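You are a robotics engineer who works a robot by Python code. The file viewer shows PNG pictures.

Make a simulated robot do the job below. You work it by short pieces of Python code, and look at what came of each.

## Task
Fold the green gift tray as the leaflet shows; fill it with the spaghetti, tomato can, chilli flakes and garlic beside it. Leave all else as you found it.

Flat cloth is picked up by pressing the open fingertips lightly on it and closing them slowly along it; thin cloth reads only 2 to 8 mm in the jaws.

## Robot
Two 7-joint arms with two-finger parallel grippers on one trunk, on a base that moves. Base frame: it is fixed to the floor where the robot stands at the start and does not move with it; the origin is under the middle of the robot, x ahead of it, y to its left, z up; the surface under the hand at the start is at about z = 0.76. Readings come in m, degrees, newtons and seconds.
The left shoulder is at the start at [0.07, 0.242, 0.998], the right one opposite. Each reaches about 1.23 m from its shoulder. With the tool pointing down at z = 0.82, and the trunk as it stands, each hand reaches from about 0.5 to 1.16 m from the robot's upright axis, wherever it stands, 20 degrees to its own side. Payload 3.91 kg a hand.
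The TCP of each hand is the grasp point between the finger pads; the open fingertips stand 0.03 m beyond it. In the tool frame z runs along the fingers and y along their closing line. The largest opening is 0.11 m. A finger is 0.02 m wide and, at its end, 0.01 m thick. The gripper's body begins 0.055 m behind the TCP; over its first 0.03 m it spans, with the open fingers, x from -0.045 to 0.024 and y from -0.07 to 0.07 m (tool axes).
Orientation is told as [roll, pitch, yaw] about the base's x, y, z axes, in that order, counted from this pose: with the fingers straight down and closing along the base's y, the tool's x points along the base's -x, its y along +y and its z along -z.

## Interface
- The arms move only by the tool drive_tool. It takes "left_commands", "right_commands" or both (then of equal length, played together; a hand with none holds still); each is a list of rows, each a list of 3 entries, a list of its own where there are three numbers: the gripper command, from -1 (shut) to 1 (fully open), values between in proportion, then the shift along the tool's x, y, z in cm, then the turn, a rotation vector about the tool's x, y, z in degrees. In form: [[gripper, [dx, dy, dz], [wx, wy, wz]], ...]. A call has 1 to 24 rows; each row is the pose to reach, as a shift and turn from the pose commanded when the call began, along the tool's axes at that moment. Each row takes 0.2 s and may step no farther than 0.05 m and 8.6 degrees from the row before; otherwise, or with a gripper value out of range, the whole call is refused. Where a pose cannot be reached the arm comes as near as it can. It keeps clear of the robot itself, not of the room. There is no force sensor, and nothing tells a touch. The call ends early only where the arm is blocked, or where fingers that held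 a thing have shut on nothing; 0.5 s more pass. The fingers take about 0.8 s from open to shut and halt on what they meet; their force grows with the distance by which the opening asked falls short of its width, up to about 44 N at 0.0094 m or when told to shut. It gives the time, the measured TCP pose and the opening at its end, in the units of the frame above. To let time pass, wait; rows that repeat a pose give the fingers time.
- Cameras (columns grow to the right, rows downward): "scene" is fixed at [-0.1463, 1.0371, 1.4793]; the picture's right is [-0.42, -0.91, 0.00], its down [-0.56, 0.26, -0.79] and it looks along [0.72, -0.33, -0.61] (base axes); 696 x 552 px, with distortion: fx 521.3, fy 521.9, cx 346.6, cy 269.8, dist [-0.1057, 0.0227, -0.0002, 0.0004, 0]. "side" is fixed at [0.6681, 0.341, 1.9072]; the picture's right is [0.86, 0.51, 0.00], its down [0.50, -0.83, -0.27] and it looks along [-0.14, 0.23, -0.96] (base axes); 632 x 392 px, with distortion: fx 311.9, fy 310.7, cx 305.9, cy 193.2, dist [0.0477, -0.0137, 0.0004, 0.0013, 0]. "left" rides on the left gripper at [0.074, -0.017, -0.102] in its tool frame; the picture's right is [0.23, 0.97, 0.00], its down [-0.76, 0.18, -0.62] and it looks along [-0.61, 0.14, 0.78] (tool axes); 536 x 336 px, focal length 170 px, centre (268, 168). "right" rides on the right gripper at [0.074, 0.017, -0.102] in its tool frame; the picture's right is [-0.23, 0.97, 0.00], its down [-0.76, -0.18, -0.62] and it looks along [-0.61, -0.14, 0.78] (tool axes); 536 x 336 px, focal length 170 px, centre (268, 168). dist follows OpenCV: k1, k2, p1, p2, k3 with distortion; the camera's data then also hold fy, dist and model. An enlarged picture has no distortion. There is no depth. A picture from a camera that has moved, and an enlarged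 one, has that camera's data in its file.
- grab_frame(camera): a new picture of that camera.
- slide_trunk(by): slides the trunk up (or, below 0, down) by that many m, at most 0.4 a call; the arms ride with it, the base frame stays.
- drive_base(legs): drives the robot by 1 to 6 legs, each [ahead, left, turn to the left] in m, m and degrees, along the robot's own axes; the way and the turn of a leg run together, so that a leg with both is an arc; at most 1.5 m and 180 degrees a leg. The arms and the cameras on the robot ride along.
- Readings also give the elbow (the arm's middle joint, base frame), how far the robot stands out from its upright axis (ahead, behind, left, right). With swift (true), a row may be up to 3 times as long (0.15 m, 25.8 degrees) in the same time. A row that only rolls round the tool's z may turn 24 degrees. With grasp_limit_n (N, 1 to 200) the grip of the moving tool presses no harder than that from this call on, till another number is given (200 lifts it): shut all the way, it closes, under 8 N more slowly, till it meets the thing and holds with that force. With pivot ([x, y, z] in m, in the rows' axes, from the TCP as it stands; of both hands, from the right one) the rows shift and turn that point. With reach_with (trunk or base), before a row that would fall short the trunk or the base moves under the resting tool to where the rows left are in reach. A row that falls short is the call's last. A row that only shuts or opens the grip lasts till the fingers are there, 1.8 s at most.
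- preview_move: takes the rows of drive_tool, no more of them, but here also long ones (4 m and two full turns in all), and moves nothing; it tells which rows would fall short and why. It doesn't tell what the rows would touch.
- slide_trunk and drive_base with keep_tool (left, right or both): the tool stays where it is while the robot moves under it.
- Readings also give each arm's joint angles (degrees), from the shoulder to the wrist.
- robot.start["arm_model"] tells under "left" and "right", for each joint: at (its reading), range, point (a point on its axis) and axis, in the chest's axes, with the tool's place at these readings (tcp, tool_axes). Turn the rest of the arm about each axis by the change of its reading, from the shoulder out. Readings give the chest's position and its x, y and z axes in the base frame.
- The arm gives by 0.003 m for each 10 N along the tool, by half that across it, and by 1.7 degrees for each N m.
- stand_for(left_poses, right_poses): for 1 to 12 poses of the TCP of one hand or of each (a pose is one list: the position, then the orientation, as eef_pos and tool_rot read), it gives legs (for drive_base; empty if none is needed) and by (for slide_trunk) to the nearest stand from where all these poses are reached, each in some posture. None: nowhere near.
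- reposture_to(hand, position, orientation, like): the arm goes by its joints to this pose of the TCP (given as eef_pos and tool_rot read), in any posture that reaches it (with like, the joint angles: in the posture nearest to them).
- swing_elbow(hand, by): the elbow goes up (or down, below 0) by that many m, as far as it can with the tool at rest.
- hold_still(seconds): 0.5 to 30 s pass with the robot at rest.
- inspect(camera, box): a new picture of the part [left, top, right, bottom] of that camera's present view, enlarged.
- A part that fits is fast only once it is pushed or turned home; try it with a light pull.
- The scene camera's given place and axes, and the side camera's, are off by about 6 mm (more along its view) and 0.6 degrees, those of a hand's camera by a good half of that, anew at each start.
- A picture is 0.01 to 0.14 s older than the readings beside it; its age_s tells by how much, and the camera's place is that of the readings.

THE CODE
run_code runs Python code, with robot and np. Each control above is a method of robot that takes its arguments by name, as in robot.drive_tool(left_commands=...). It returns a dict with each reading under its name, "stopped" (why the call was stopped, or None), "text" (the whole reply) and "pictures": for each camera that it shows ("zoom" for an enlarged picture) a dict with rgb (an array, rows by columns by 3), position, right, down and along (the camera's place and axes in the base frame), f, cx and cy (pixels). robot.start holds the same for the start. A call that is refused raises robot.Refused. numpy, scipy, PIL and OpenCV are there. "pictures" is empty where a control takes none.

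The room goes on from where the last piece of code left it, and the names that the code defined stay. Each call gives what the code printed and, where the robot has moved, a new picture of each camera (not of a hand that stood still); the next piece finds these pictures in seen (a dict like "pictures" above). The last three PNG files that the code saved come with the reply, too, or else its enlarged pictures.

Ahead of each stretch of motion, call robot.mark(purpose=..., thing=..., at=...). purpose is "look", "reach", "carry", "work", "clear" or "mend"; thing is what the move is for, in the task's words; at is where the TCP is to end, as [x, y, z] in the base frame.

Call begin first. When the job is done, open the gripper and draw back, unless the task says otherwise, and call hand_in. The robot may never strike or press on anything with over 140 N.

Request:
begin()

```text
The code runs in /workdir/runs/start0.
time_s: 0.0
left_eef_pos: [0.5788, 0.6017, 0.9464]
left_tool_rot: [0.0, 0.1, 0.0]
left_finger_gap: 0.1098
left_joint angles: [31.7, 81.3, -9.3, 114.0, 92.0, -113.5, 27.4]
left_elbow: [0.1488, 0.777, 0.9435]
right_eef_pos: [0.7065, 0.0355, 0.9395]
right_tool_rot: [-0.2, 0.2, 0.0]
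right_finger_gap: 0.11
right_joint angles: [85.9, 23.6, -69.7, 104.2, -89.5, 108.7, -100.1]
right_elbow: [0.581, -0.4272, 0.9769]
trunk travel left (down, up): [-0.443, 0.497]
robot x, y, heading: [-0.0001, 0.0017, 0.2]
stands out: [0.759, 0.27, 0.866, 0.508]
chest position: [0.0079, 0.0036, 0.9962]
chest axes: [[1.0, 0.0, -0.0083], [0.0, 1.0, -0.0039], [0.0083, 0.0039, 1.0]]
at 0 s; pictures: scene, right, left, side
```

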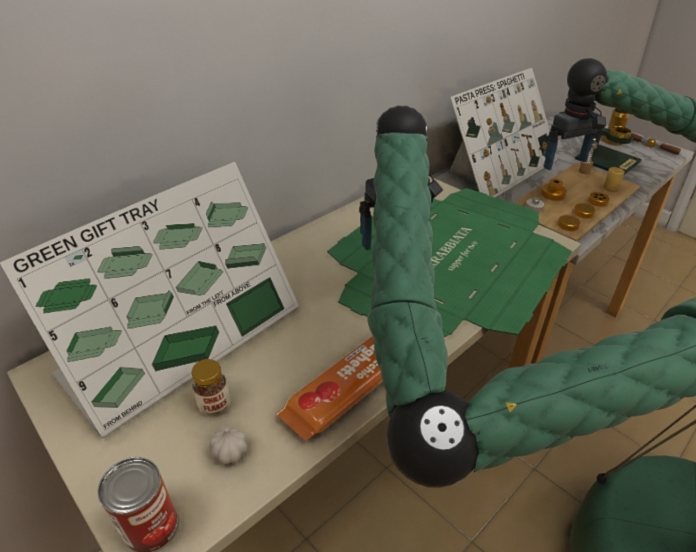

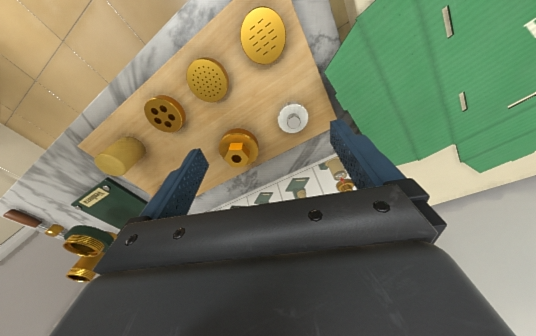

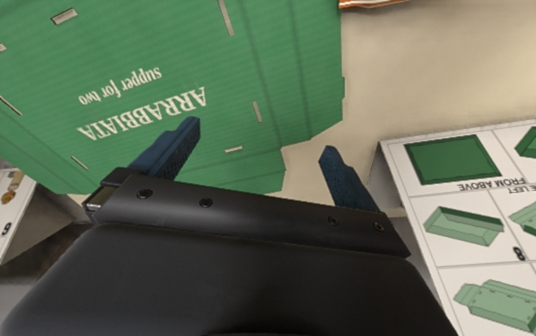

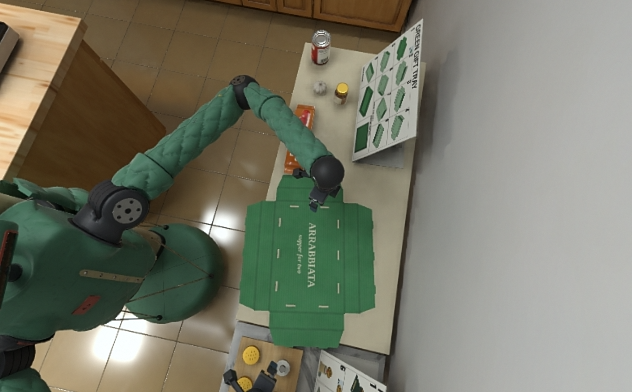

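```python
from PIL import Image
import os
def save(p,name):
    Image.fromarray(p['rgb'] if isinstance(p,dict) else p).save(name)
r=robot.inspect(camera='scene',box=[0,150,310,440])
print(r['text']); z=r['pictures']['zoom']; print(z['rgb'].shape, {k:v for k,v in z.items() if k!='rgb'})
save(z,'leaf.png')
print({k:v for k,v in robot.start.items() if k not in('pictures','text')})
```

```text
1.79 times; it has an f, cx and cy of its own
(549, 696, 3) {'position': array([-0.1463,  1.0371,  1.4793]), 'right': array([-0.4237, -0.9058,  0.    ]), 'down': array([-0.5557,  0.2599, -0.7897]), 'along': array([ 0.7153, -0.3346, -0.6135]), 'f': 933.9, 'cx': 696.5, 'cy': 225.8, 'age_s': 0.115}
{'stopped': None, 'time_s': 0.0, 'left_eef_pos': [0.5788, 0.6017, 0.9464], 'left_tool_rot': [0.0, 0.1, 0.0], 'left_finger_gap': 0.1098, 'left_joint angles': [31.7, 81.3, -9.3, 114.0, 92.0, -113.5, 27.4], 'left_elbow': [0.1488, 0.777, 0.9435], 'right_eef_pos': [0.7065, 0.0355, 0.9395], 'right_tool_rot': [-0.2, 0.2, 0.0], 'right_finger_gap': 0.11, 'right_joint angles': [85.9, 23.6, -69.7, 104.2, -89.5, 108.7, -100.1], 'right_elbow': [0.581, -0.4272, 0.9769], 'trunk travel left (down, up)': [-0.443, 0.497], 'robot x, y, heading': [-0.0001, 0.0017, 0.2], 'stands out': [0.759, 0.27, 0.866, 0.508], 'chest position': [0.0079, 0.0036, 0.9962], 'chest axes': [[1.0, 0.0, -0.0083], [0.0, 1.0, -0.0039], [0.0083, 0.0039, 1.0]], 'arm_model': {'left': {'at': [31.67, 81.25, -9.26, 113.96, 91.96, -113.5, 27.45], 'range': [[-66.0, 170.0], [-23.0, 147.0], [-147.0, 147.0], [2.0, 144.0], [-164.0, 164.0], [-115.0, 115.0], [-172.0, 172.0]], 'point': [[0.0618, 0.152, 0.0018], [0.0617, 0.2386, 0.0022], [0.0749, 0.3991, -0.0181], [0.1397, 0.7725, -0.0509], [0.2854, 0.7377, 0.0158], [0.5597, 0.5933, 0.1541], [0.5605, 0.5937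, 0.0991]], 'axis': [[0.0, -1.0, -0.0039], [0.8467, -0.002, 0.532], [-0.0809, -0.9889, 0.125], [0.3828, -0.1466, -0.9121], [-0.8082, 0.4252, -0.4075], [-0.4604, -0.8876, -0.013], [-0.0145, -0.0072, 0.9999]], 'slides': [False, False, False, False, False, False, False], 'tcp': [0.5625, 0.5947, -0.0358], 'tool_axes': [[-0.9999, -0.0004, -0.0145], [-0.0005, 1.0, 0.0072], [0.0145, 0.0072, -0.9999]]}, 'right': {'at': [85.89, 23.55, -69.74, 104.16, -89.54, 108.75, -100.06], 'range': [[-66.0, 170.0], [-23.0, 147.0], [-147.0, 147.0], [2.0, 144.0], [-164.0, 164.0], [-115.0, 115.0], [-172.0, 172.0]], 'point': [[0.0618, -0.1597, 0.0006], [0.0618, -0.2464, 0.0003], [0.2102, -0.3111, -0.0094], [0.5712, -0.4305, -0.0199], [0.6333, -0.2884, 0.0336], [0.6878, 0.0274, 0.1456], [0.6886, 0.0277, 0.0906]], 'axis': [[0.0, -1.0, -0.0039], [-0.0634, 0.0039, -0.998], [0.9149, -0.3994, -0.0596], [-0.0787, -0.3211, 0.9438], [0.1603, 0.9303, 0.3299], [-0.9845, 0.1747, -0.0142], [0.0156, 0.0065, -0.9999]], 'slides': [False, False, False, False, False, False, False], 'tcp': [0.6907, 0.0286, -0.0444], 'tool_axes': [[-0.9999, 0.0001, -0.0156], [0.0, 1.0, 0.0065], [0.0156, 0.0065, -0.9999]]}}}
at 0 s; pictures: leaf.png
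```

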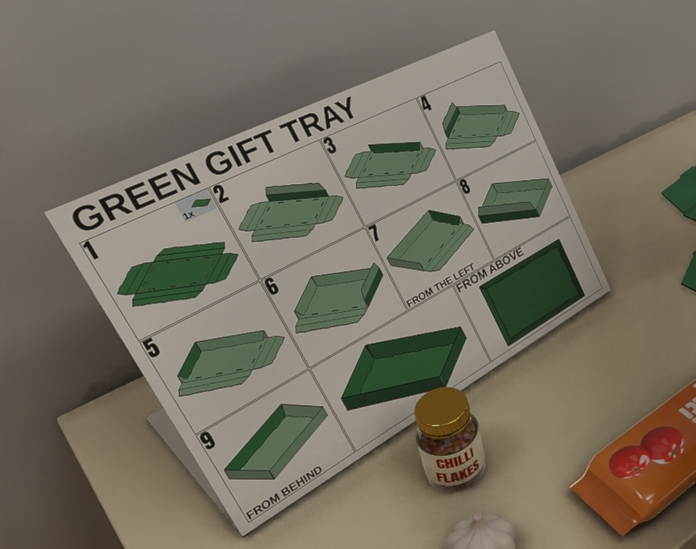

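```python
import cv2
def zoom(cam,box,name=None):
    r=robot.inspect(camera=cam,box=[int(b) for b in box]); z=r['pictures']['zoom']
    if name: save(z,name)
    return z
z1=zoom('scene',[15,240,125,325],'a.png')
z2=zoom('scene',[75,215,185,300],'b.png')
z3=zoom('scene',[145,180,255,265],'c.png')
```

```text
at 0 s; pictures: a.png, b.png, c.png
```

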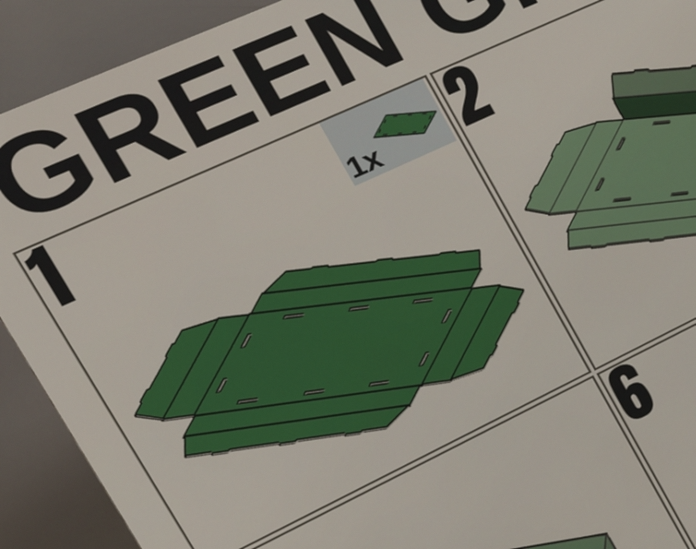

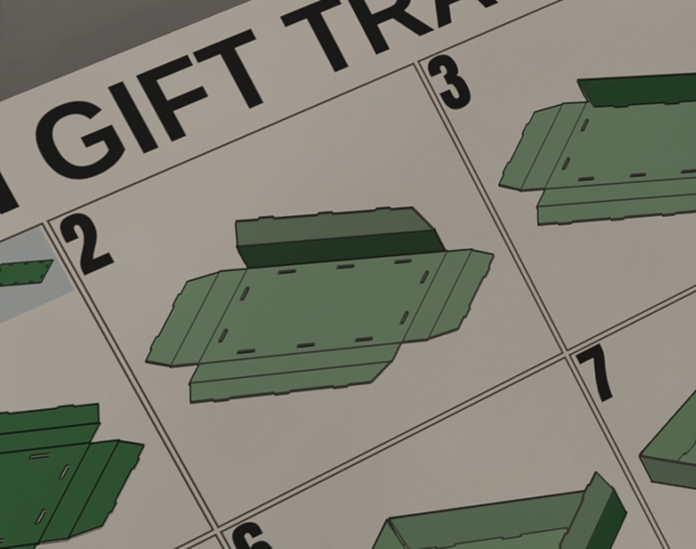

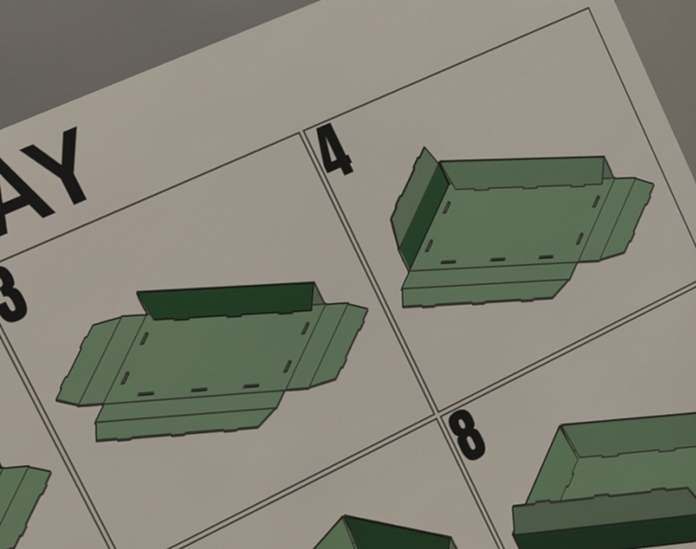

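```python
z1=zoom('scene',[45,290,185,375],'a.png')
z2=zoom('scene',[160,230,280,320],'b.png')
z3=zoom('scene',[70,325,230,430],'c.png')
```

```text
at 0 s; pictures: a.png, b.png, c.png
```

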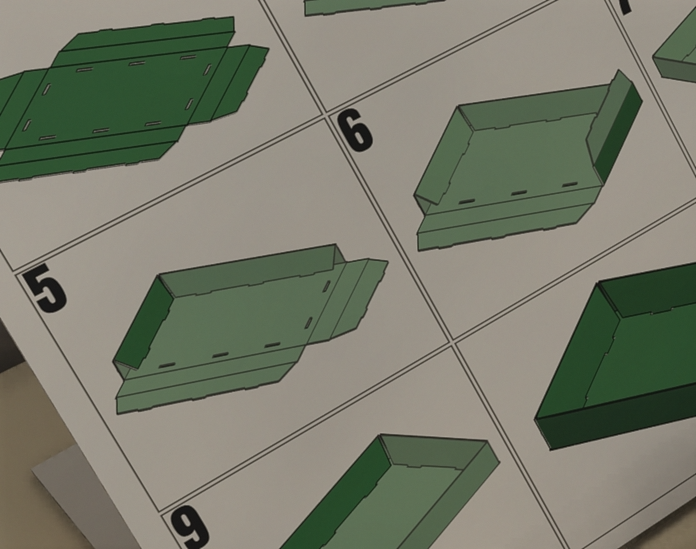

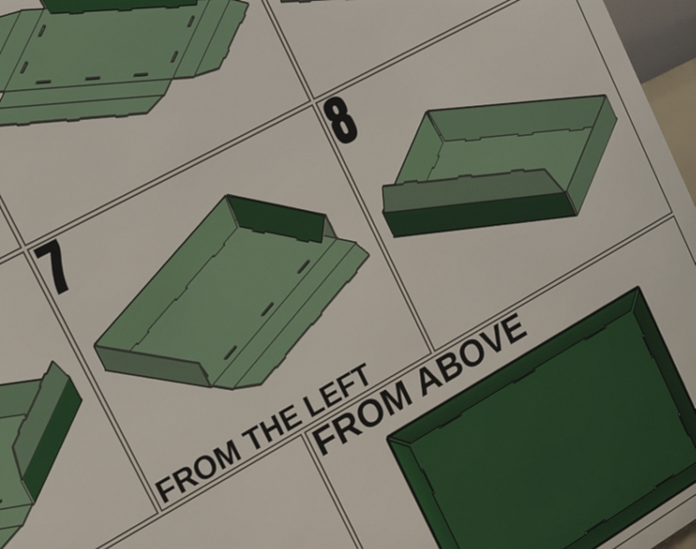

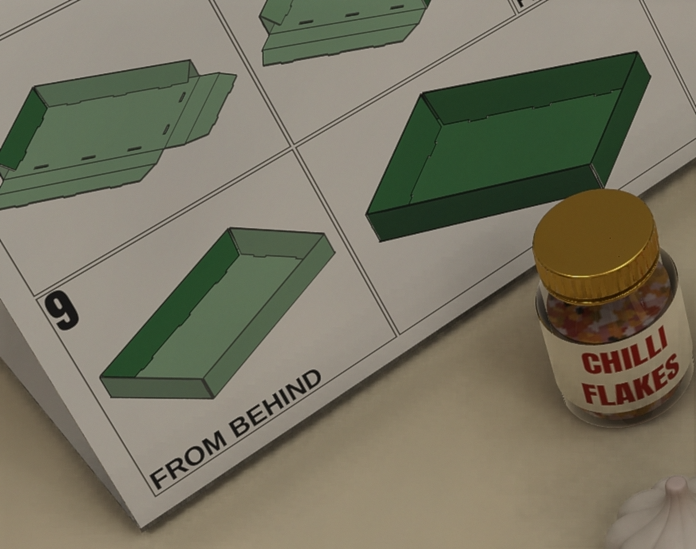

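```python
z1=zoom('scene',[140,270,300,380],'a.png')
z2=zoom('side',[215,160,405,365],'b.png')
z3=zoom('scene',[320,170,590,350],'c.png')
```

```text
at 0 s; pictures: a.png, b.png, c.png
```

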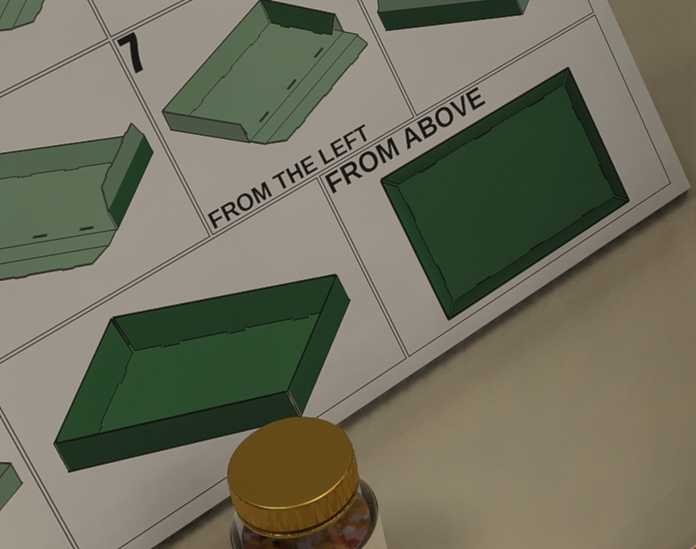

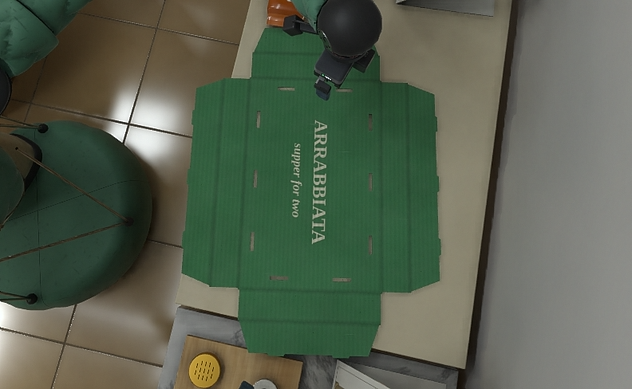

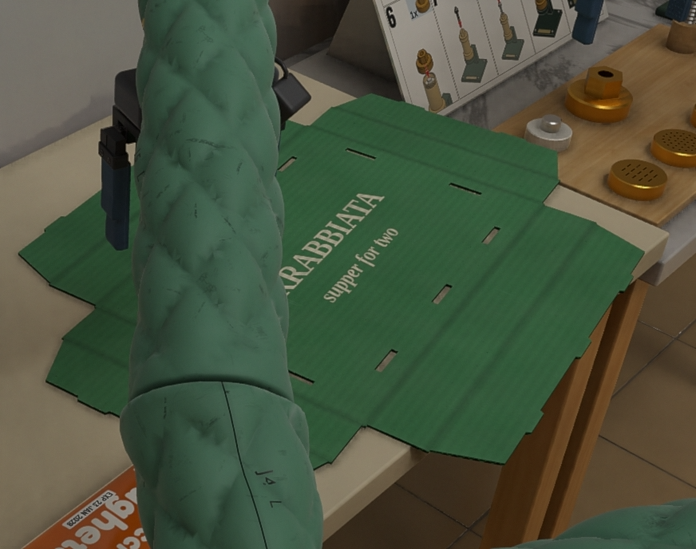

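```python
from scipy.spatial.transform import Rotation as Rot
for c,p in robot.start['pictures'].items():
    print(c,{k:(v if k!='rgb' else v.shape) for k,v in p.items()})
def proj(p,X):
    X=np.asarray(X,float); d=X-np.array(p['position'])
    x=d@np.array(p['right']); y=d@np.array(p['down']); z=d@np.array(p['along'])
    x=x/z; y=y/z
    if 'dist' in p and p['dist'] is not None:
        k1,k2,p1,p2,k3=p['dist']; r2=x*x+y*y; s=1+k1*r2+k2*r2*r2+k3*r2**3
        x,y=x*s+2*p1*x*y+p2*(r2+2*x*x), y*s+p1*(r2+2*y*y)+2*p2*x*y
    return np.stack([p['cx']+p['f']*x, p['cy']+p.get('fy',p['f'])*y],-1)
def ray(p,uv):
    x=(uv[0]-p['cx'])/p['f']; y=(uv[1]-p['cy'])/p.get('fy',p['f'])
    if 'dist' in p and p['dist'] is not None:
        q=cv2.undistortPoints(np.array([[[x,y]]],float),np.eye(3),np.array(p['dist'],float)); x,y=q[0,0]
    d=x*np.array(p['right'])+y*np.array(p['down'])+np.array(p['along'])
    return np.array(p['position']), d/np.linalg.norm(d)
def onz(p,uv,z):
    o,d=ray(p,uv); return o+d*(z-o[2])/d[2]
def tri(*obs):
    A=np.zeros((3,3));b=np.zeros(3);R=[]
    for p,uv in obs:
        o,d=ray(p,uv);M=np.eye(3)-np.outer(d,d);A+=M;b+=M@o;R.append((o,M))
    X=np.linalg.solve(A,b)
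    return X,[float(np.linalg.norm(M@(X-o))) for o,M in R]
sA=zoom('side',[232,170,390,268],'a.png')
sB=zoom('side',[232,255,390,353],'b.png')
sC=zoom('scene',[420,180,580,340],'c.png')
```

```text
scene {'position': array([-0.1463,  1.0371,  1.4793]), 'right': array([-0.4237, -0.9058,  0.    ]), 'down': array([-0.5557,  0.2599, -0.7897]), 'along': array([ 0.7153, -0.3346, -0.6135]), 'f': 521.3, 'cx': 346.6, 'cy': 269.8, 'fy': 521.9, 'dist': array([-0.1057,  0.0227, -0.0002,  0.0004,  0.    ]), 'model': 'radial', 'age_s': 0.115, 'rgb': (552, 696, 3)}
right {'position': array([0.6312, 0.0533, 1.0415]), 'right': array([ 0.2259,  0.9741, -0.0023]), 'down': array([ 0.7635, -0.1755,  0.6215]), 'along': array([ 0.6051, -0.1421, -0.7834]), 'f': 170.5, 'cx': 268.0, 'cy': 168.0, 'age_s': 0.022, 'rgb': (336, 536, 3)}
left {'position': array([0.5055, 0.5847, 1.0471]), 'right': array([-2.286e-01,  9.736e-01, -5.000e-04]), 'down': array([0.7625, 0.1794, 0.6216]), 'along': array([ 0.6052,  0.1418, -0.7834]), 'f': 170.5, 'cx': 268.0, 'cy': 168.0, 'age_s': 0.049, 'rgb': (336, 536, 3)}
side {'position': array([0.6681, 0.341 , 1.9072]), 'right': array([0.8573, 0.5147, 0.    ]), 'down': array([ 0.4957, -0.8257, -0.2693]), 'along': array([-0.1386,  0.2309, -0.963 ]), 'f': 311.9, 'cx': 305.9, 'cy': 193.2, 'fy': 310.7, 'dist': array([ 0.0477, -0.0137,  0.0004,  0.0013,  0.    ]), 'model': 'radial', 'age_s': 0.099, 'rgb': (392, 632, 3)}
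at 0 s; pictures: a.png, b.png, c.png
```

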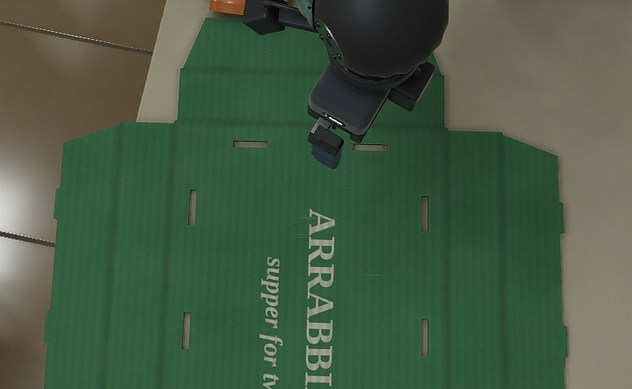

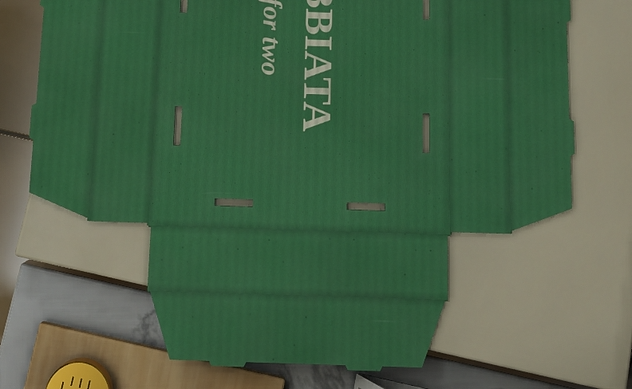

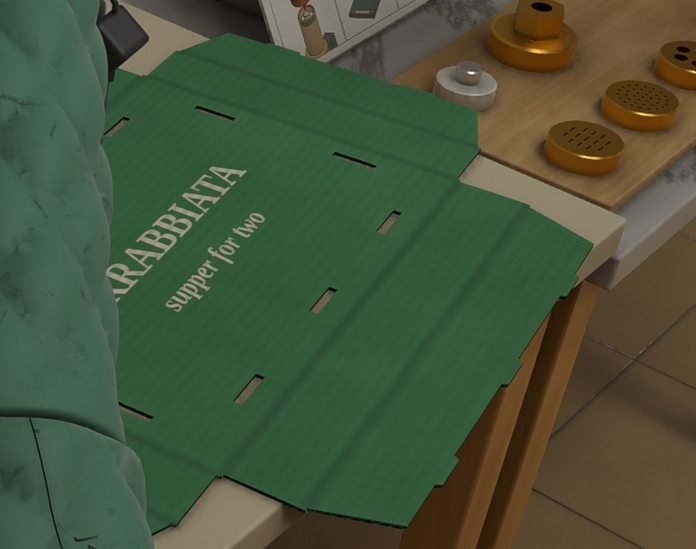

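```python
np.set_printoptions(precision=4,suppress=True,linewidth=160)
P0=robot.start['pictures']
print(tri((sB,(178,126)),(sC,(389,222))))
print(tri((sB,(234,203)),(sC,(354,160))))
print(tri((sB,(366,207)),(sC,(215,113))))
print(tri((sA,(186,331)),(sC,(322,300))))
print(tri((sA,(192,207)),(sC,(249,389))))
print(tri((sA,(64,143)),(sC,(407,525))))
print(tri((sB,(29,193)),(sC,(593,243))))
hL=zoom('left',[0,0,360,225],'a.png')
hR=zoom('right',[300,0,536,180],'b.png')
def ortho(ps,c,ang,w,h,z,res=0.001):
    # image up = direction ang (deg), image right = ang-90
    u=np.array([np.cos(np.radians(ang)),np.sin(np.radians(ang))]); r=np.array([u[1],-u[0]])
    W=int(w/res);H=int(h/res)
    jj,ii=np.meshgrid(np.arange(W),np.arange(H))
    XY=np.array(c[:2])+((jj-W/2)*res)[...,None]*r+((H/2-ii)*res)[...,None]*u
    X=np.concatenate([XY,np.full((H,W,1),z)],-1)
    out=np.zeros((H,W,3),np.uint8)
    for p in ps:
        uv=proj(p,X).astype(np.float32)
        im=cv2.remap(p['rgb'],uv[...,0],uv[...,1],cv2.INTER_CUBIC)
        m=(uv[...,0]>1)&(uv[...,1]>1)&(uv[...,0]<p['rgb'].shape[1]-2)&(uv[...,1]<p['rgb'].shape[0]-2)&((X-p['position'])@p['along']>0)
        out[m]=im[m]
    return out
save(ortho([P0['side'],sA,sB],[0.5,0.55],30,1.7,0.9,0.765,0.0015),'c.png')
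```

```text
(array([0.5878, 0.2686, 0.7858]), [0.00523269176785676, 0.005232691767856624])
(array([0.6616, 0.2401, 0.7855]), [0.005496864710696508, 0.00549686471069634])
(array([0.7584, 0.2942, 0.786 ]), [0.006082055534582713, 0.006082055534582626])
(array([0.5337, 0.3665, 0.7875]), [0.004136069578752396, 0.004136069578752289])
(array([0.479 , 0.4637, 0.7892]), [0.003986342956202863, 0.0039863429562028135])
(array([0.3455, 0.4539, 0.7896]), [0.003517353371475606, 0.0035173533714754957])
(array([0.5092, 0.1585, 0.7851]), [0.004459502656707709, 0.004459502656707731])
at 0 s; pictures: a.png, b.png, c.png
```

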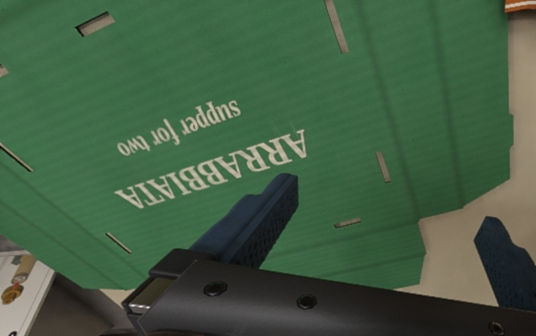

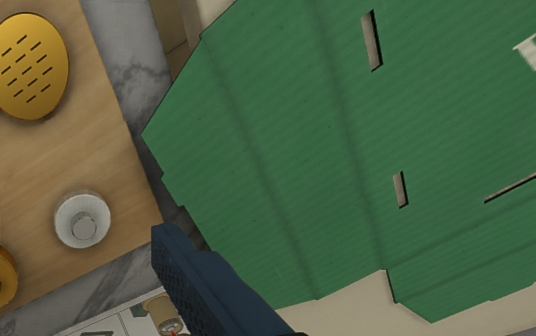

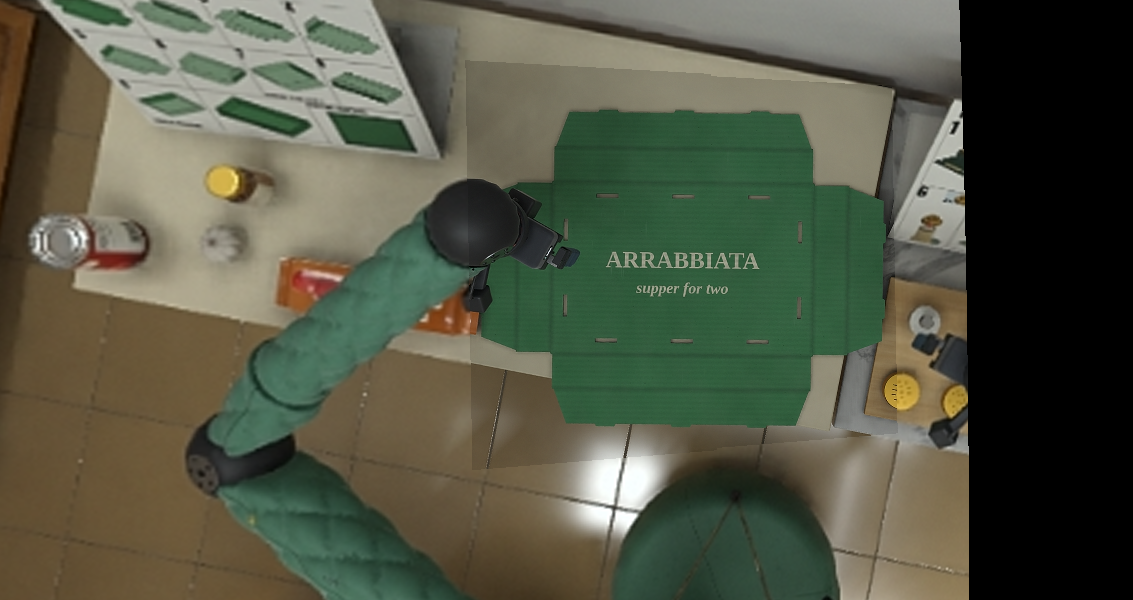

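```python
def up(p,k=2): return cv2.resize(p['rgb'],None,fx=k,fy=k,interpolation=cv2.INTER_CUBIC)
save(up(P0['left']),'a.png'); save(up(P0['right']),'b.png')
sD=zoom('scene',[320,180,440,300]); save(sD,'c.png')
```

```text
at 0 s; pictures: a.png, b.png, c.png
```

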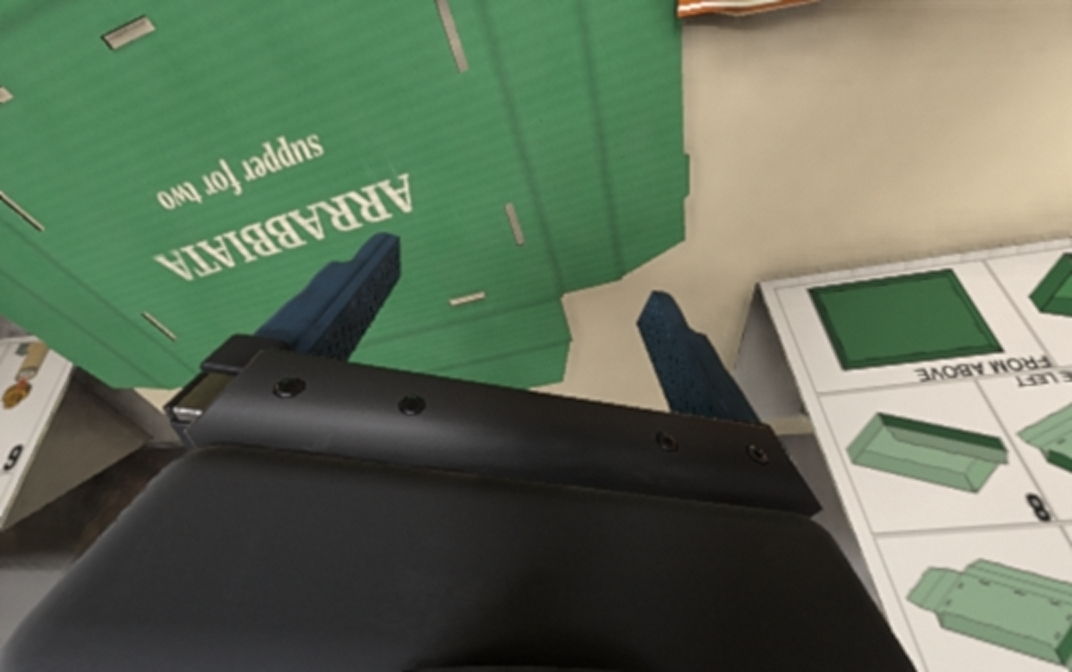

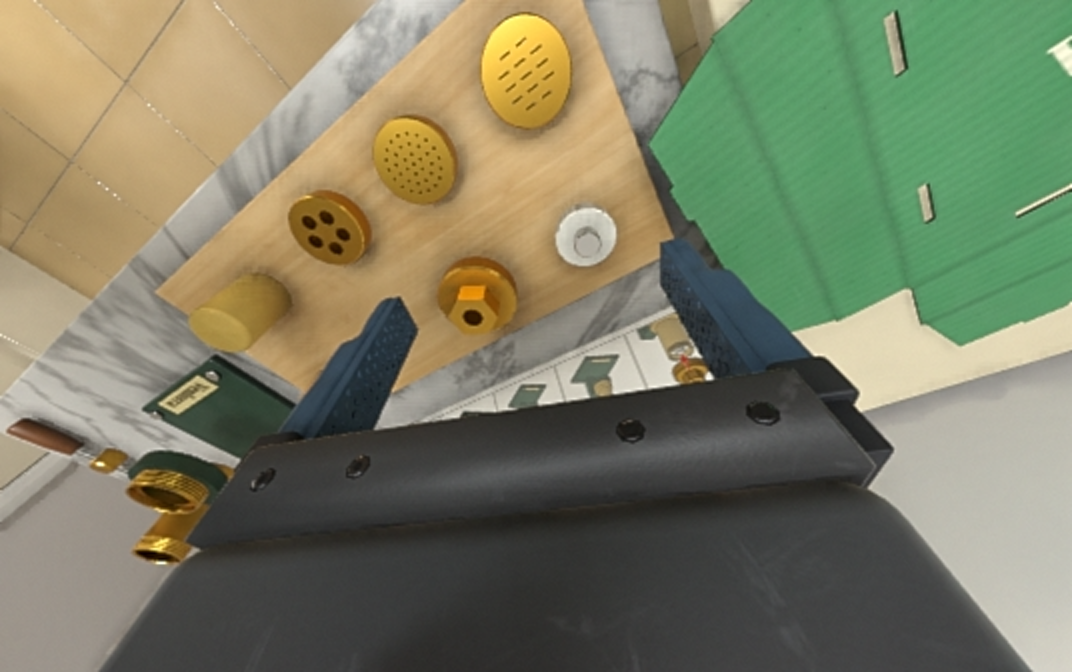

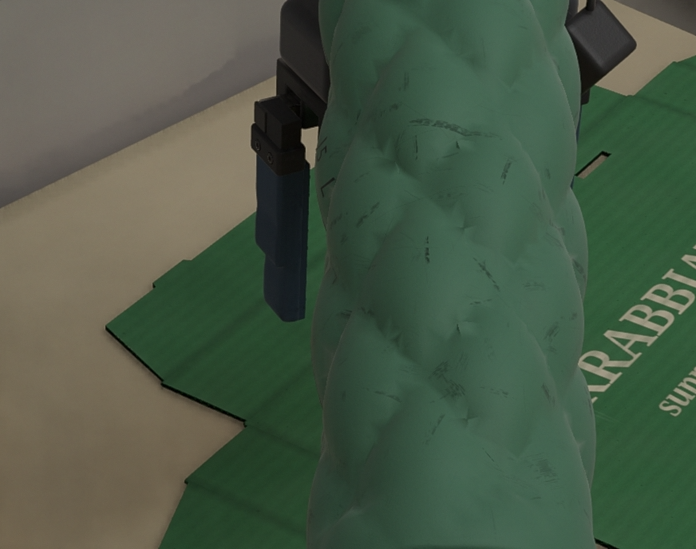

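```python
from scipy.optimize import least_squares
def feat(g,n):
    su,sv,tu,tv,A,B,h1,h2,c=g
    k=n[0]
    if k=='N': return (n[1]*su,-sv)
    if k=='F': return (n[1]*su,sv)
    if k=='L': return (-tu,n[1]*tv)
    if k=='R': return (tu,n[1]*tv)
    a,b=n[1],n[2]
    if k=='i': return (a*A,b*B)
    if k=='wl': return (a*A,b*(B+h1))
    if k=='fl': return (a*(A-c),b*(B+h1+h2))
    if k=='ws': return (a*(A+h1),b*B)
    if k=='fs': return (a*(A+h1+h2),b*(B-c))
obs=[('side',sA,{('N',-1):(192,207),('N',0):(186,331),('F',-1):(424.5,213.5),('F',0):(424.5,337.5),('L',-1):(250,144.5),('L',1):(370.5,147.5),('i',-1,-1):(176,123),('i',-1,1):(446,129),('wl',-1,-1):(122,122),('fl',-1,-1):(64,143),('fl',-1,1):(557,155),('wl',-1,1):(501,132),('ws',-1,-1):(181,69),('fs',-1,-1):(207,18)}),
('side',sB,{('N',1):(178,126),('F',1):(426,133),('R',-1):(234,203),('R',1):(366,207),('i',1,-1):(149,224),('i',1,1):(451,234),('wl',1,-1):(88,220),('fl',1,-1):(29,193),('wl',1,1):(512,233),('fl',1,1):(572,208),('ws',1,-1):(149,291),('fs',1,-1):(169,359),('ws',1,1):(447,300),('fs',1,1):(423,367)}),
('scene',sC,{('N',1):(389,222),('N',0):(322,300),('N',-1):(249,389),('R',-1):(354,160),('R',1):(215,113),('i',1,-1):(459,180),('i',-1,-1):(220,476),('fl',-1,-1):(407,525),('fl',1,-1):(593,243),('fs',1,1):(228,33),('fs',1,-1):(477,110),('i',1,1):(146,76)}),
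('scene',sD,{('fl',-1,1):(106,327),('i',-1,1):(245,422),('wl',-1,1):(162,382),('F',1):(593,164)}),
('left',hL,{('N',0):(95,24),('L',1):(383,166),('F',-1):(347,223),('R',1):(119,243),('i',-1,1):(419,218),('fs',-1,1):(510,177)}),
('right',hR,{('R',-1):(372,41),('R',1):(400,189),('i',1,1):(386,269),('fs',1,-1):(141,135),('fl',1,1):(432,323)})]
cams=['side','scene','left','right']
def corr(p,d):
    q=dict(p); M=np.stack([p['right'],p['down'],p['along']],1)
    q['position']=p['position']+M@d[:3]
    M2=M@Rot.from_rotvec(d[3:]).as_matrix()
    q['right'],q['down'],q['along']=M2.T
    return q
def b2w(pose,uv,z=0):
    a=np.radians(pose[2]); V=np.array([np.cos(a),np.sin(a),0]); U=np.array([np.sin(a),-np.cos(a),0])
    return np.array([pose[0],pose[1],pose[3]+z])+uv[0]*U+uv[1]*V
def res(x,show=False):
    pose=x[:4];g=x[4:13];D=x[13:].reshape(4,6);r=[]
    for c,p,o in obs:
        q=corr(p,D[cams.index(c)])
        for n,uv in o.items():
            e=proj(q,b2w(pose,feat(g,n)))-uv; r+=list(e/1.0)
            if show and np.abs(e).max()>1.5: print(c,n,e)
    for i,c in enumerate(cams):
        s=1 if i<2 else .55
        r+=list(D[i,:3]/(np.array([.004,.004,.008])*s))+list(D[i,3:]/np.radians(.4*s))
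    return np.array(r)
x0=np.r_[0.63,0.42,30,0.765,.114,.108,.176,.056,.193,.126,.052,.056,.02,np.zeros(24)]
S=least_squares(res,x0,x_scale='jac'); x=S.x; res(x,True)
sd=np.sqrt(np.diag(np.linalg.inv(S.jac.T@S.jac)))
print(x[:4],sd[:4]);print(x[4:13],sd[4:13]);D=x[13:].reshape(4,6);print(D[:,:3],np.degrees(D[:,3:]),S.cost)
```

```text
side ('ws', -1, -1) [-1.6928  0.195 ]
side ('i', 1, 1) [-1.6674 -0.8308]
side ('wl', 1, -1) [0.546  2.3168]
side ('wl', 1, 1) [-0.9364  2.0261]
side ('ws', 1, -1) [-2.7439 -0.5066]
side ('ws', 1, 1) [ 2.6247 -0.233 ]
scene ('i', -1, -1) [-0.3357 -2.1205]
scene ('i', 1, 1) [-1.8159 -0.3865]
scene ('i', -1, 1) [2.8218 0.1773]
scene ('wl', -1, 1) [-1.5632  1.584 ]
[ 0.6316  0.4157 29.1959  0.7994] [0.0022 0.0016 0.1327 0.0029]
[0.1107 0.1054 0.171  0.0552 0.1899 0.1247 0.0513 0.0508 0.0224] [0.0006 0.0005 0.0008 0.0004 0.0008 0.0006 0.0004 0.0004 0.0003]
[[ 0.0005  0.0029 -0.0058]
 [ 0.0027 -0.0027  0.0009]
 [ 0.0015  0.0006 -0.0036]
 [ 0.0002 -0.0014  0.0048]] [[-0.0822 -0.0513  0.1948]
 [ 0.4723 -0.3419 -0.3126]
 [ 0.0545 -0.0131  0.2172]
 [ 0.1394 -0.0762 -0.0741]] 48.01248893247159
at 0 s; pictures: none, as the robot has not moved
```

```python
e1=zoom('scene',[315,232,431,324],'a.png')
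e2=zoom('scene',[520,95,636,187],'b.png')
e3=zoom('right',[130,110,250,225],'c.png')
```

```text
at 0 s; pictures: a.png, b.png, c.png
```

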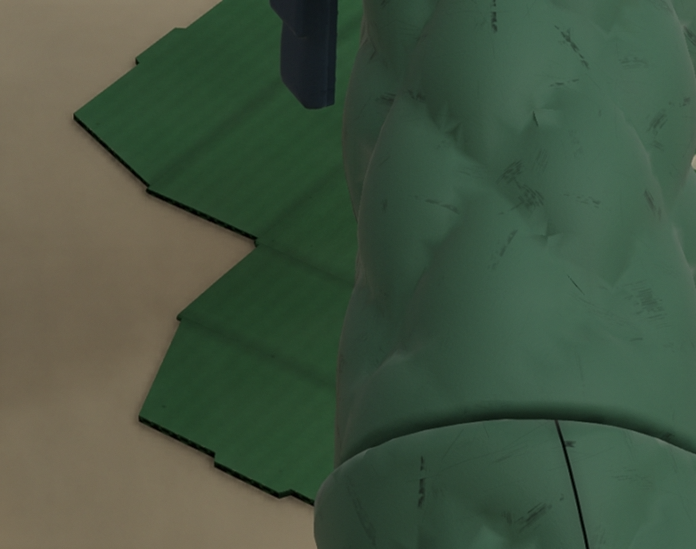

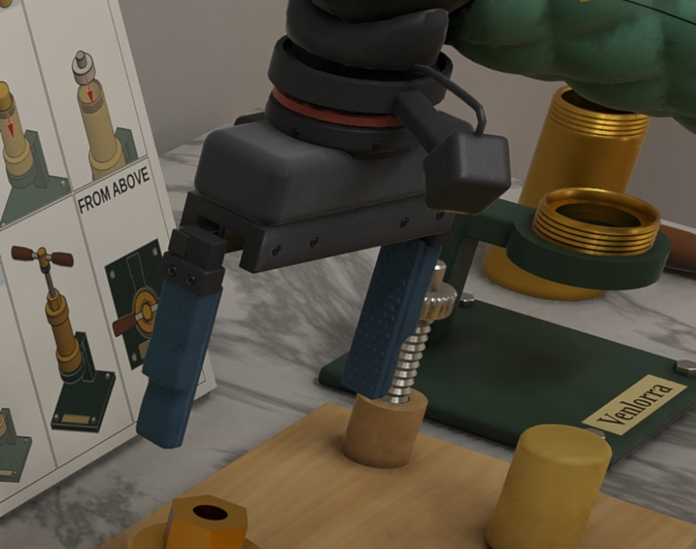

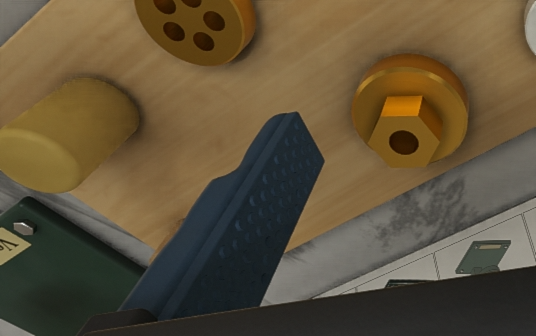

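```python
R0=np.diag([-1.,1,-1])
def rotm(rpy): return Rot.from_euler('xyz',rpy,degrees=True).as_matrix()@R0
def rpy(M): return Rot.from_matrix(M@R0.T).as_euler('xyz',degrees=True)
st=robot.start
def tp(h,v,s=None):
    s=s or st
    return np.array(s[h+'_eef_pos'])+rotm(s[h+'_tool_rot'])@np.array(v)
DC=dict(zip(cams,D))
for v in [(.01,-.055,.03),(-.01,-.055,.03),(.01,.055,.03),(-.01,.065,.03)]:
    print(v,proj(e3,tp('right',v)),proj(corr(e3,DC['right']),tp('right',v)),proj(e2,tp('right',v)),proj(corr(e2,DC['scene']),tp('right',v)),proj(corr(e1,DC['scene']),tp('left',v)))
g1=zoom('scene',[80,340,300,552],'a.png')
g2=zoom('side',[260,20,400,110],'b.png')
g3=zoom('side',[240,95,380,190],'c.png')
g4=zoom('scene',[260,320,410,450])
```

```text
(0.01, -0.055, 0.03) [313.6485 106.5908] [307.9263 110.4135] [350.8599 362.8735] [367.572  398.6885] [631.2897  17.4307]
(-0.01, -0.055, 0.03) [340.6858 157.1402] [336.138  162.2673] [318.1341 345.8514] [334.7886 381.4739] [600.1161 -12.7175]
(0.01, 0.055, 0.03) [681.0047  28.8799] [687.8106  30.6664] [163.7519 409.5955] [179.453  444.7741] [331.8935  97.3047]
(-0.01, 0.065, 0.03) [715.4329  84.2042] [722.9531  87.8356] [114.7541 395.8516] [130.3524 430.7769] [275.9199  72.2351]
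at 0 s; pictures: a.png, b.png, c.png
```

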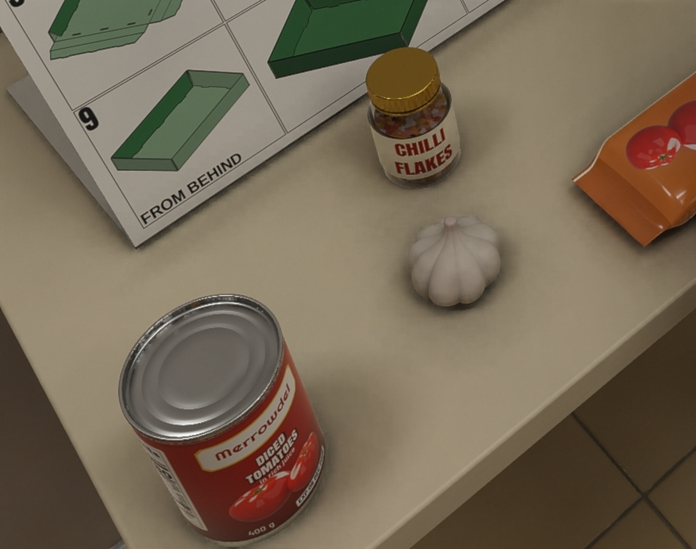

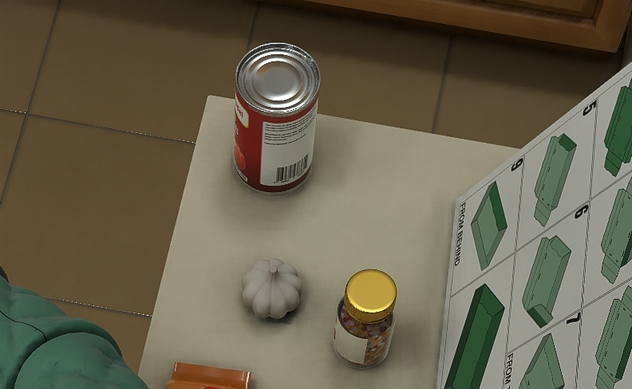

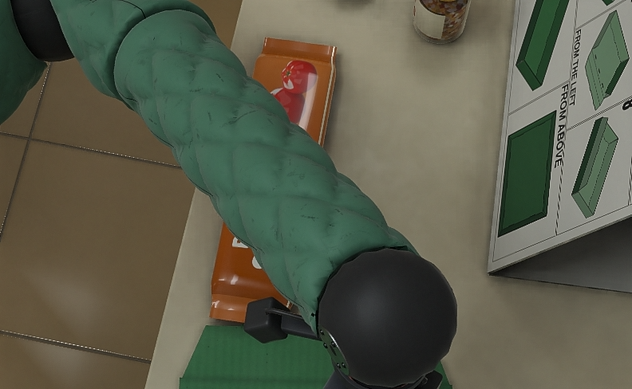

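```python
f1=zoom('right',[290,95,410,170],'a.png')
f2=zoom('left',[130,95,250,170],'b.png')
f3=zoom('left',[280,120,400,195],'c.png')
for p,h,y in[(f1,'right',.055),(f2,'left',-.055),(f3,'left',.055)]:
    print([proj(corr(p,DC[h]),tp(h,(xx,y,.03))) for xx in(.01,-.01)])
```

```text
[array([195.0743, 114.3647]), array([194.2777, 212.2501])]
[array([325.6109, 106.969 ]), array([326.1925, 201.5399])]
[array([213.3828, 112.7703]), array([173.3315, 189.9612])]
at 0 s; pictures: a.png, b.png, c.png
```

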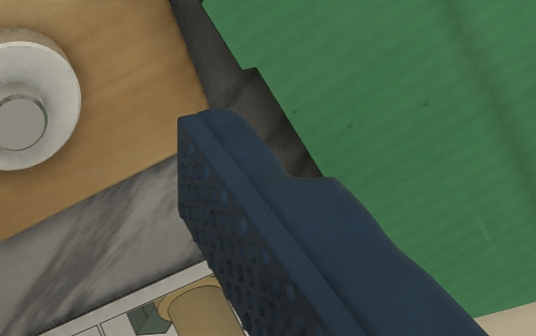

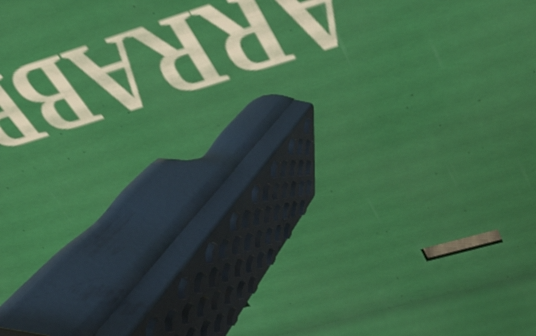

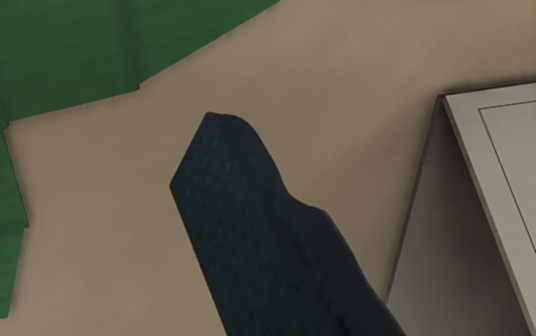

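```python
fobs=[('right',e3,'right',(1,-1),(297,111)),('right',e3,'right',(-1,-1),(325,160)),
('right',f1,'right',(1,1),(178,117)),('right',f1,'right',(-1,1),(179,215)),
('left',f2,'left',(1,-1),(314,103)),('left',f2,'left',(-1,-1),(315,196)),
('left',f3,'left',(1,1),(207,111)),('left',f3,'left',(-1,1),(169,186)),
('scene',e2,'right',(1,-1),(379,402)),('scene',e2,'right',(-1,-1),(342,388)),('scene',e2,'right',(1,1),(181,445)),('scene',e1,'left',(1,1),(334,104))]
pts={'can':[('scene',g1,(202,367)),('side',g2,(278,77))],
'jar':[('scene',g1,(403,72)),('side',g2,(371,290))],
'garlic':[('scene',g1,(449,220)),('side',g2,(274,262))],
'lf1':[('scene',g1,(136,247)),('side',g2,(455,198))],
'lf2':[('side',g3,(488,273)),('left',f3,(441,96))]}
X0=np.concatenate([tri(*[(corr(p,DC[c]),uv) for c,p,uv in o])[0] for o in pts.values()])
def res2(x,show=False):
    r=list(res(x[:37]));D=x[13:37].reshape(4,6);ft=x[37:40];X=x[40:].reshape(-1,3)
    r+=list((ft-[.01,.055,.03])/[.0007,.0005,.0007])
    for c,p,h,(a,b),uv in fobs:
        e=proj(corr(p,D[cams.index(c)]),tp(h,(a*ft[0],b*ft[1],ft[2])))-uv; r+=list(e/3)
        if show: print(c,h,a,b,e)
    for Xi,(n,o) in zip(X,pts.items()):
        for c,p,uv in o:
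            e=proj(corr(p,D[cams.index(c)]),Xi)-uv; r+=list(e/1.5)
            if show: print(n,c,e)
    return np.array(r)
S2=least_squares(res2,np.r_[x,.01,.055,.03,X0],x_scale='jac'); x2=S2.x; res2(x2,True)
sd=np.sqrt(np.diag(np.linalg.inv(S2.jac.T@S2.jac)))
print(x2[:4],sd[:4]);print(x2[4:13],sd[4:13]);D=x2[13:37].reshape(4,6);print(D[:,:3],np.degrees(D[:,3:]),S2.cost,x2[37:40]);print(dict(zip(pts,x2[40:].reshape(-1,3))))
DC=dict(zip(cams,D)); pose0=x2[:4].copy(); G=x2[4:13].copy()
def w2b(pose,X):
    a=np.radians(pose[2]); V=np.array([np.cos(a),np.sin(a),0]); U=np.array([np.sin(a),-np.cos(a),0])
    d=np.array(X)-[pose[0],pose[1],pose[3]]; return np.array([d@U,d@V,d[2]])
sE=zoom('side',[215,290,400,392]); sF=zoom('side',[330,130,450,370])
cs=lambda p:corr(p,DC['side']); cc=lambda p:corr(p,DC['scene'])
im=ortho([cs(p) for p in(P0['side'],sF,sE,g2,g3,sA,sB)],b2w(pose0,(-.2,0)),pose0[2],1.6,.9,pose0[3],0.001)
for u in np.arange(-1,.61,.1):
    cv2.line(im,(int(round(1000+u*1000)),0),(int(round(1000+u*1000)),12),(255,0,0),1);cv2.putText(im,'%.1f'%u,(int(985+u*1000),25),0,.4,(255,0,0))
    for v in np.arange(-.4,.41,.1): cv2.circle(im,(int(round(1000+u*1000)),int(round(450-v*1000))),2,(255,0,0),-1)
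save(im,'a.png')
```

```text
right right 1 -1 [-0.2376  0.7114]
right right -1 -1 [0.299  2.5329]
right right 1 1 [ 0.0768 -0.8754]
right right -1 1 [-0.4132 -2.9322]
left left 1 -1 [ 0.9228 -0.5249]
left left -1 -1 [1.2185 0.0297]
left left 1 1 [ 0.1605 -0.7487]
left left -1 1 [-0.9843  0.3942]
scene right 1 -1 [-5.0285 -1.4592]
scene right -1 -1 [-0.5125 -4.5685]
scene right 1 1 [2.4159 2.1975]
scene left 1 1 [-0.3592 -2.5945]
can scene [-0.1748 -0.0775]
can side [-0.2751  0.1967]
jar scene [-0.2472 -0.1024]
jar side [-0.2968  0.1983]
garlic scene [-1.1085 -0.4129]
garlic side [-1.5037  0.9075]
lf1 scene [-0.1936 -0.0947]
lf1 side [-0.2491  0.1974]
lf2 side [0.3846 1.7009]
lf2 left [ 0.5654 -0.1291]
[ 0.6316  0.4178 29.2743  0.8013] [0.0006 0.0005 0.0798 0.001 ]
[0.1102 0.105  0.1704 0.055  0.1892 0.1243 0.0511 0.0507 0.0222] [0.0004 0.0003 0.0004 0.0003 0.0003 0.0003 0.0003 0.0004 0.0003]
[[ 0.0012 -0.0008 -0.0022]
 [ 0.0024 -0.0048  0.0025]
 [ 0.003   0.0013 -0.0041]
 [ 0.0031 -0.0017  0.0039]] [[-0.2048 -0.0509  0.0967]
 [ 0.422  -0.3843 -0.3607]
 [ 0.0098  0.0204  0.1366]
 [ 0.0882  0.0165 -0.0461]] 58.89719531396338 [0.0099 0.0556 0.0301]
{'can': array([0.2596, 1.1366, 0.9078]), 'jar': array([0.4287, 1.0061, 0.885 ]), 'garlic': array([0.3332, 1.0055, 0.8543]), 'lf1': array([0.4299, 1.1839, 0.8067]), 'lf2': array([0.598 , 0.7966, 0.8048])}
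at 0 s; pictures: a.png
```

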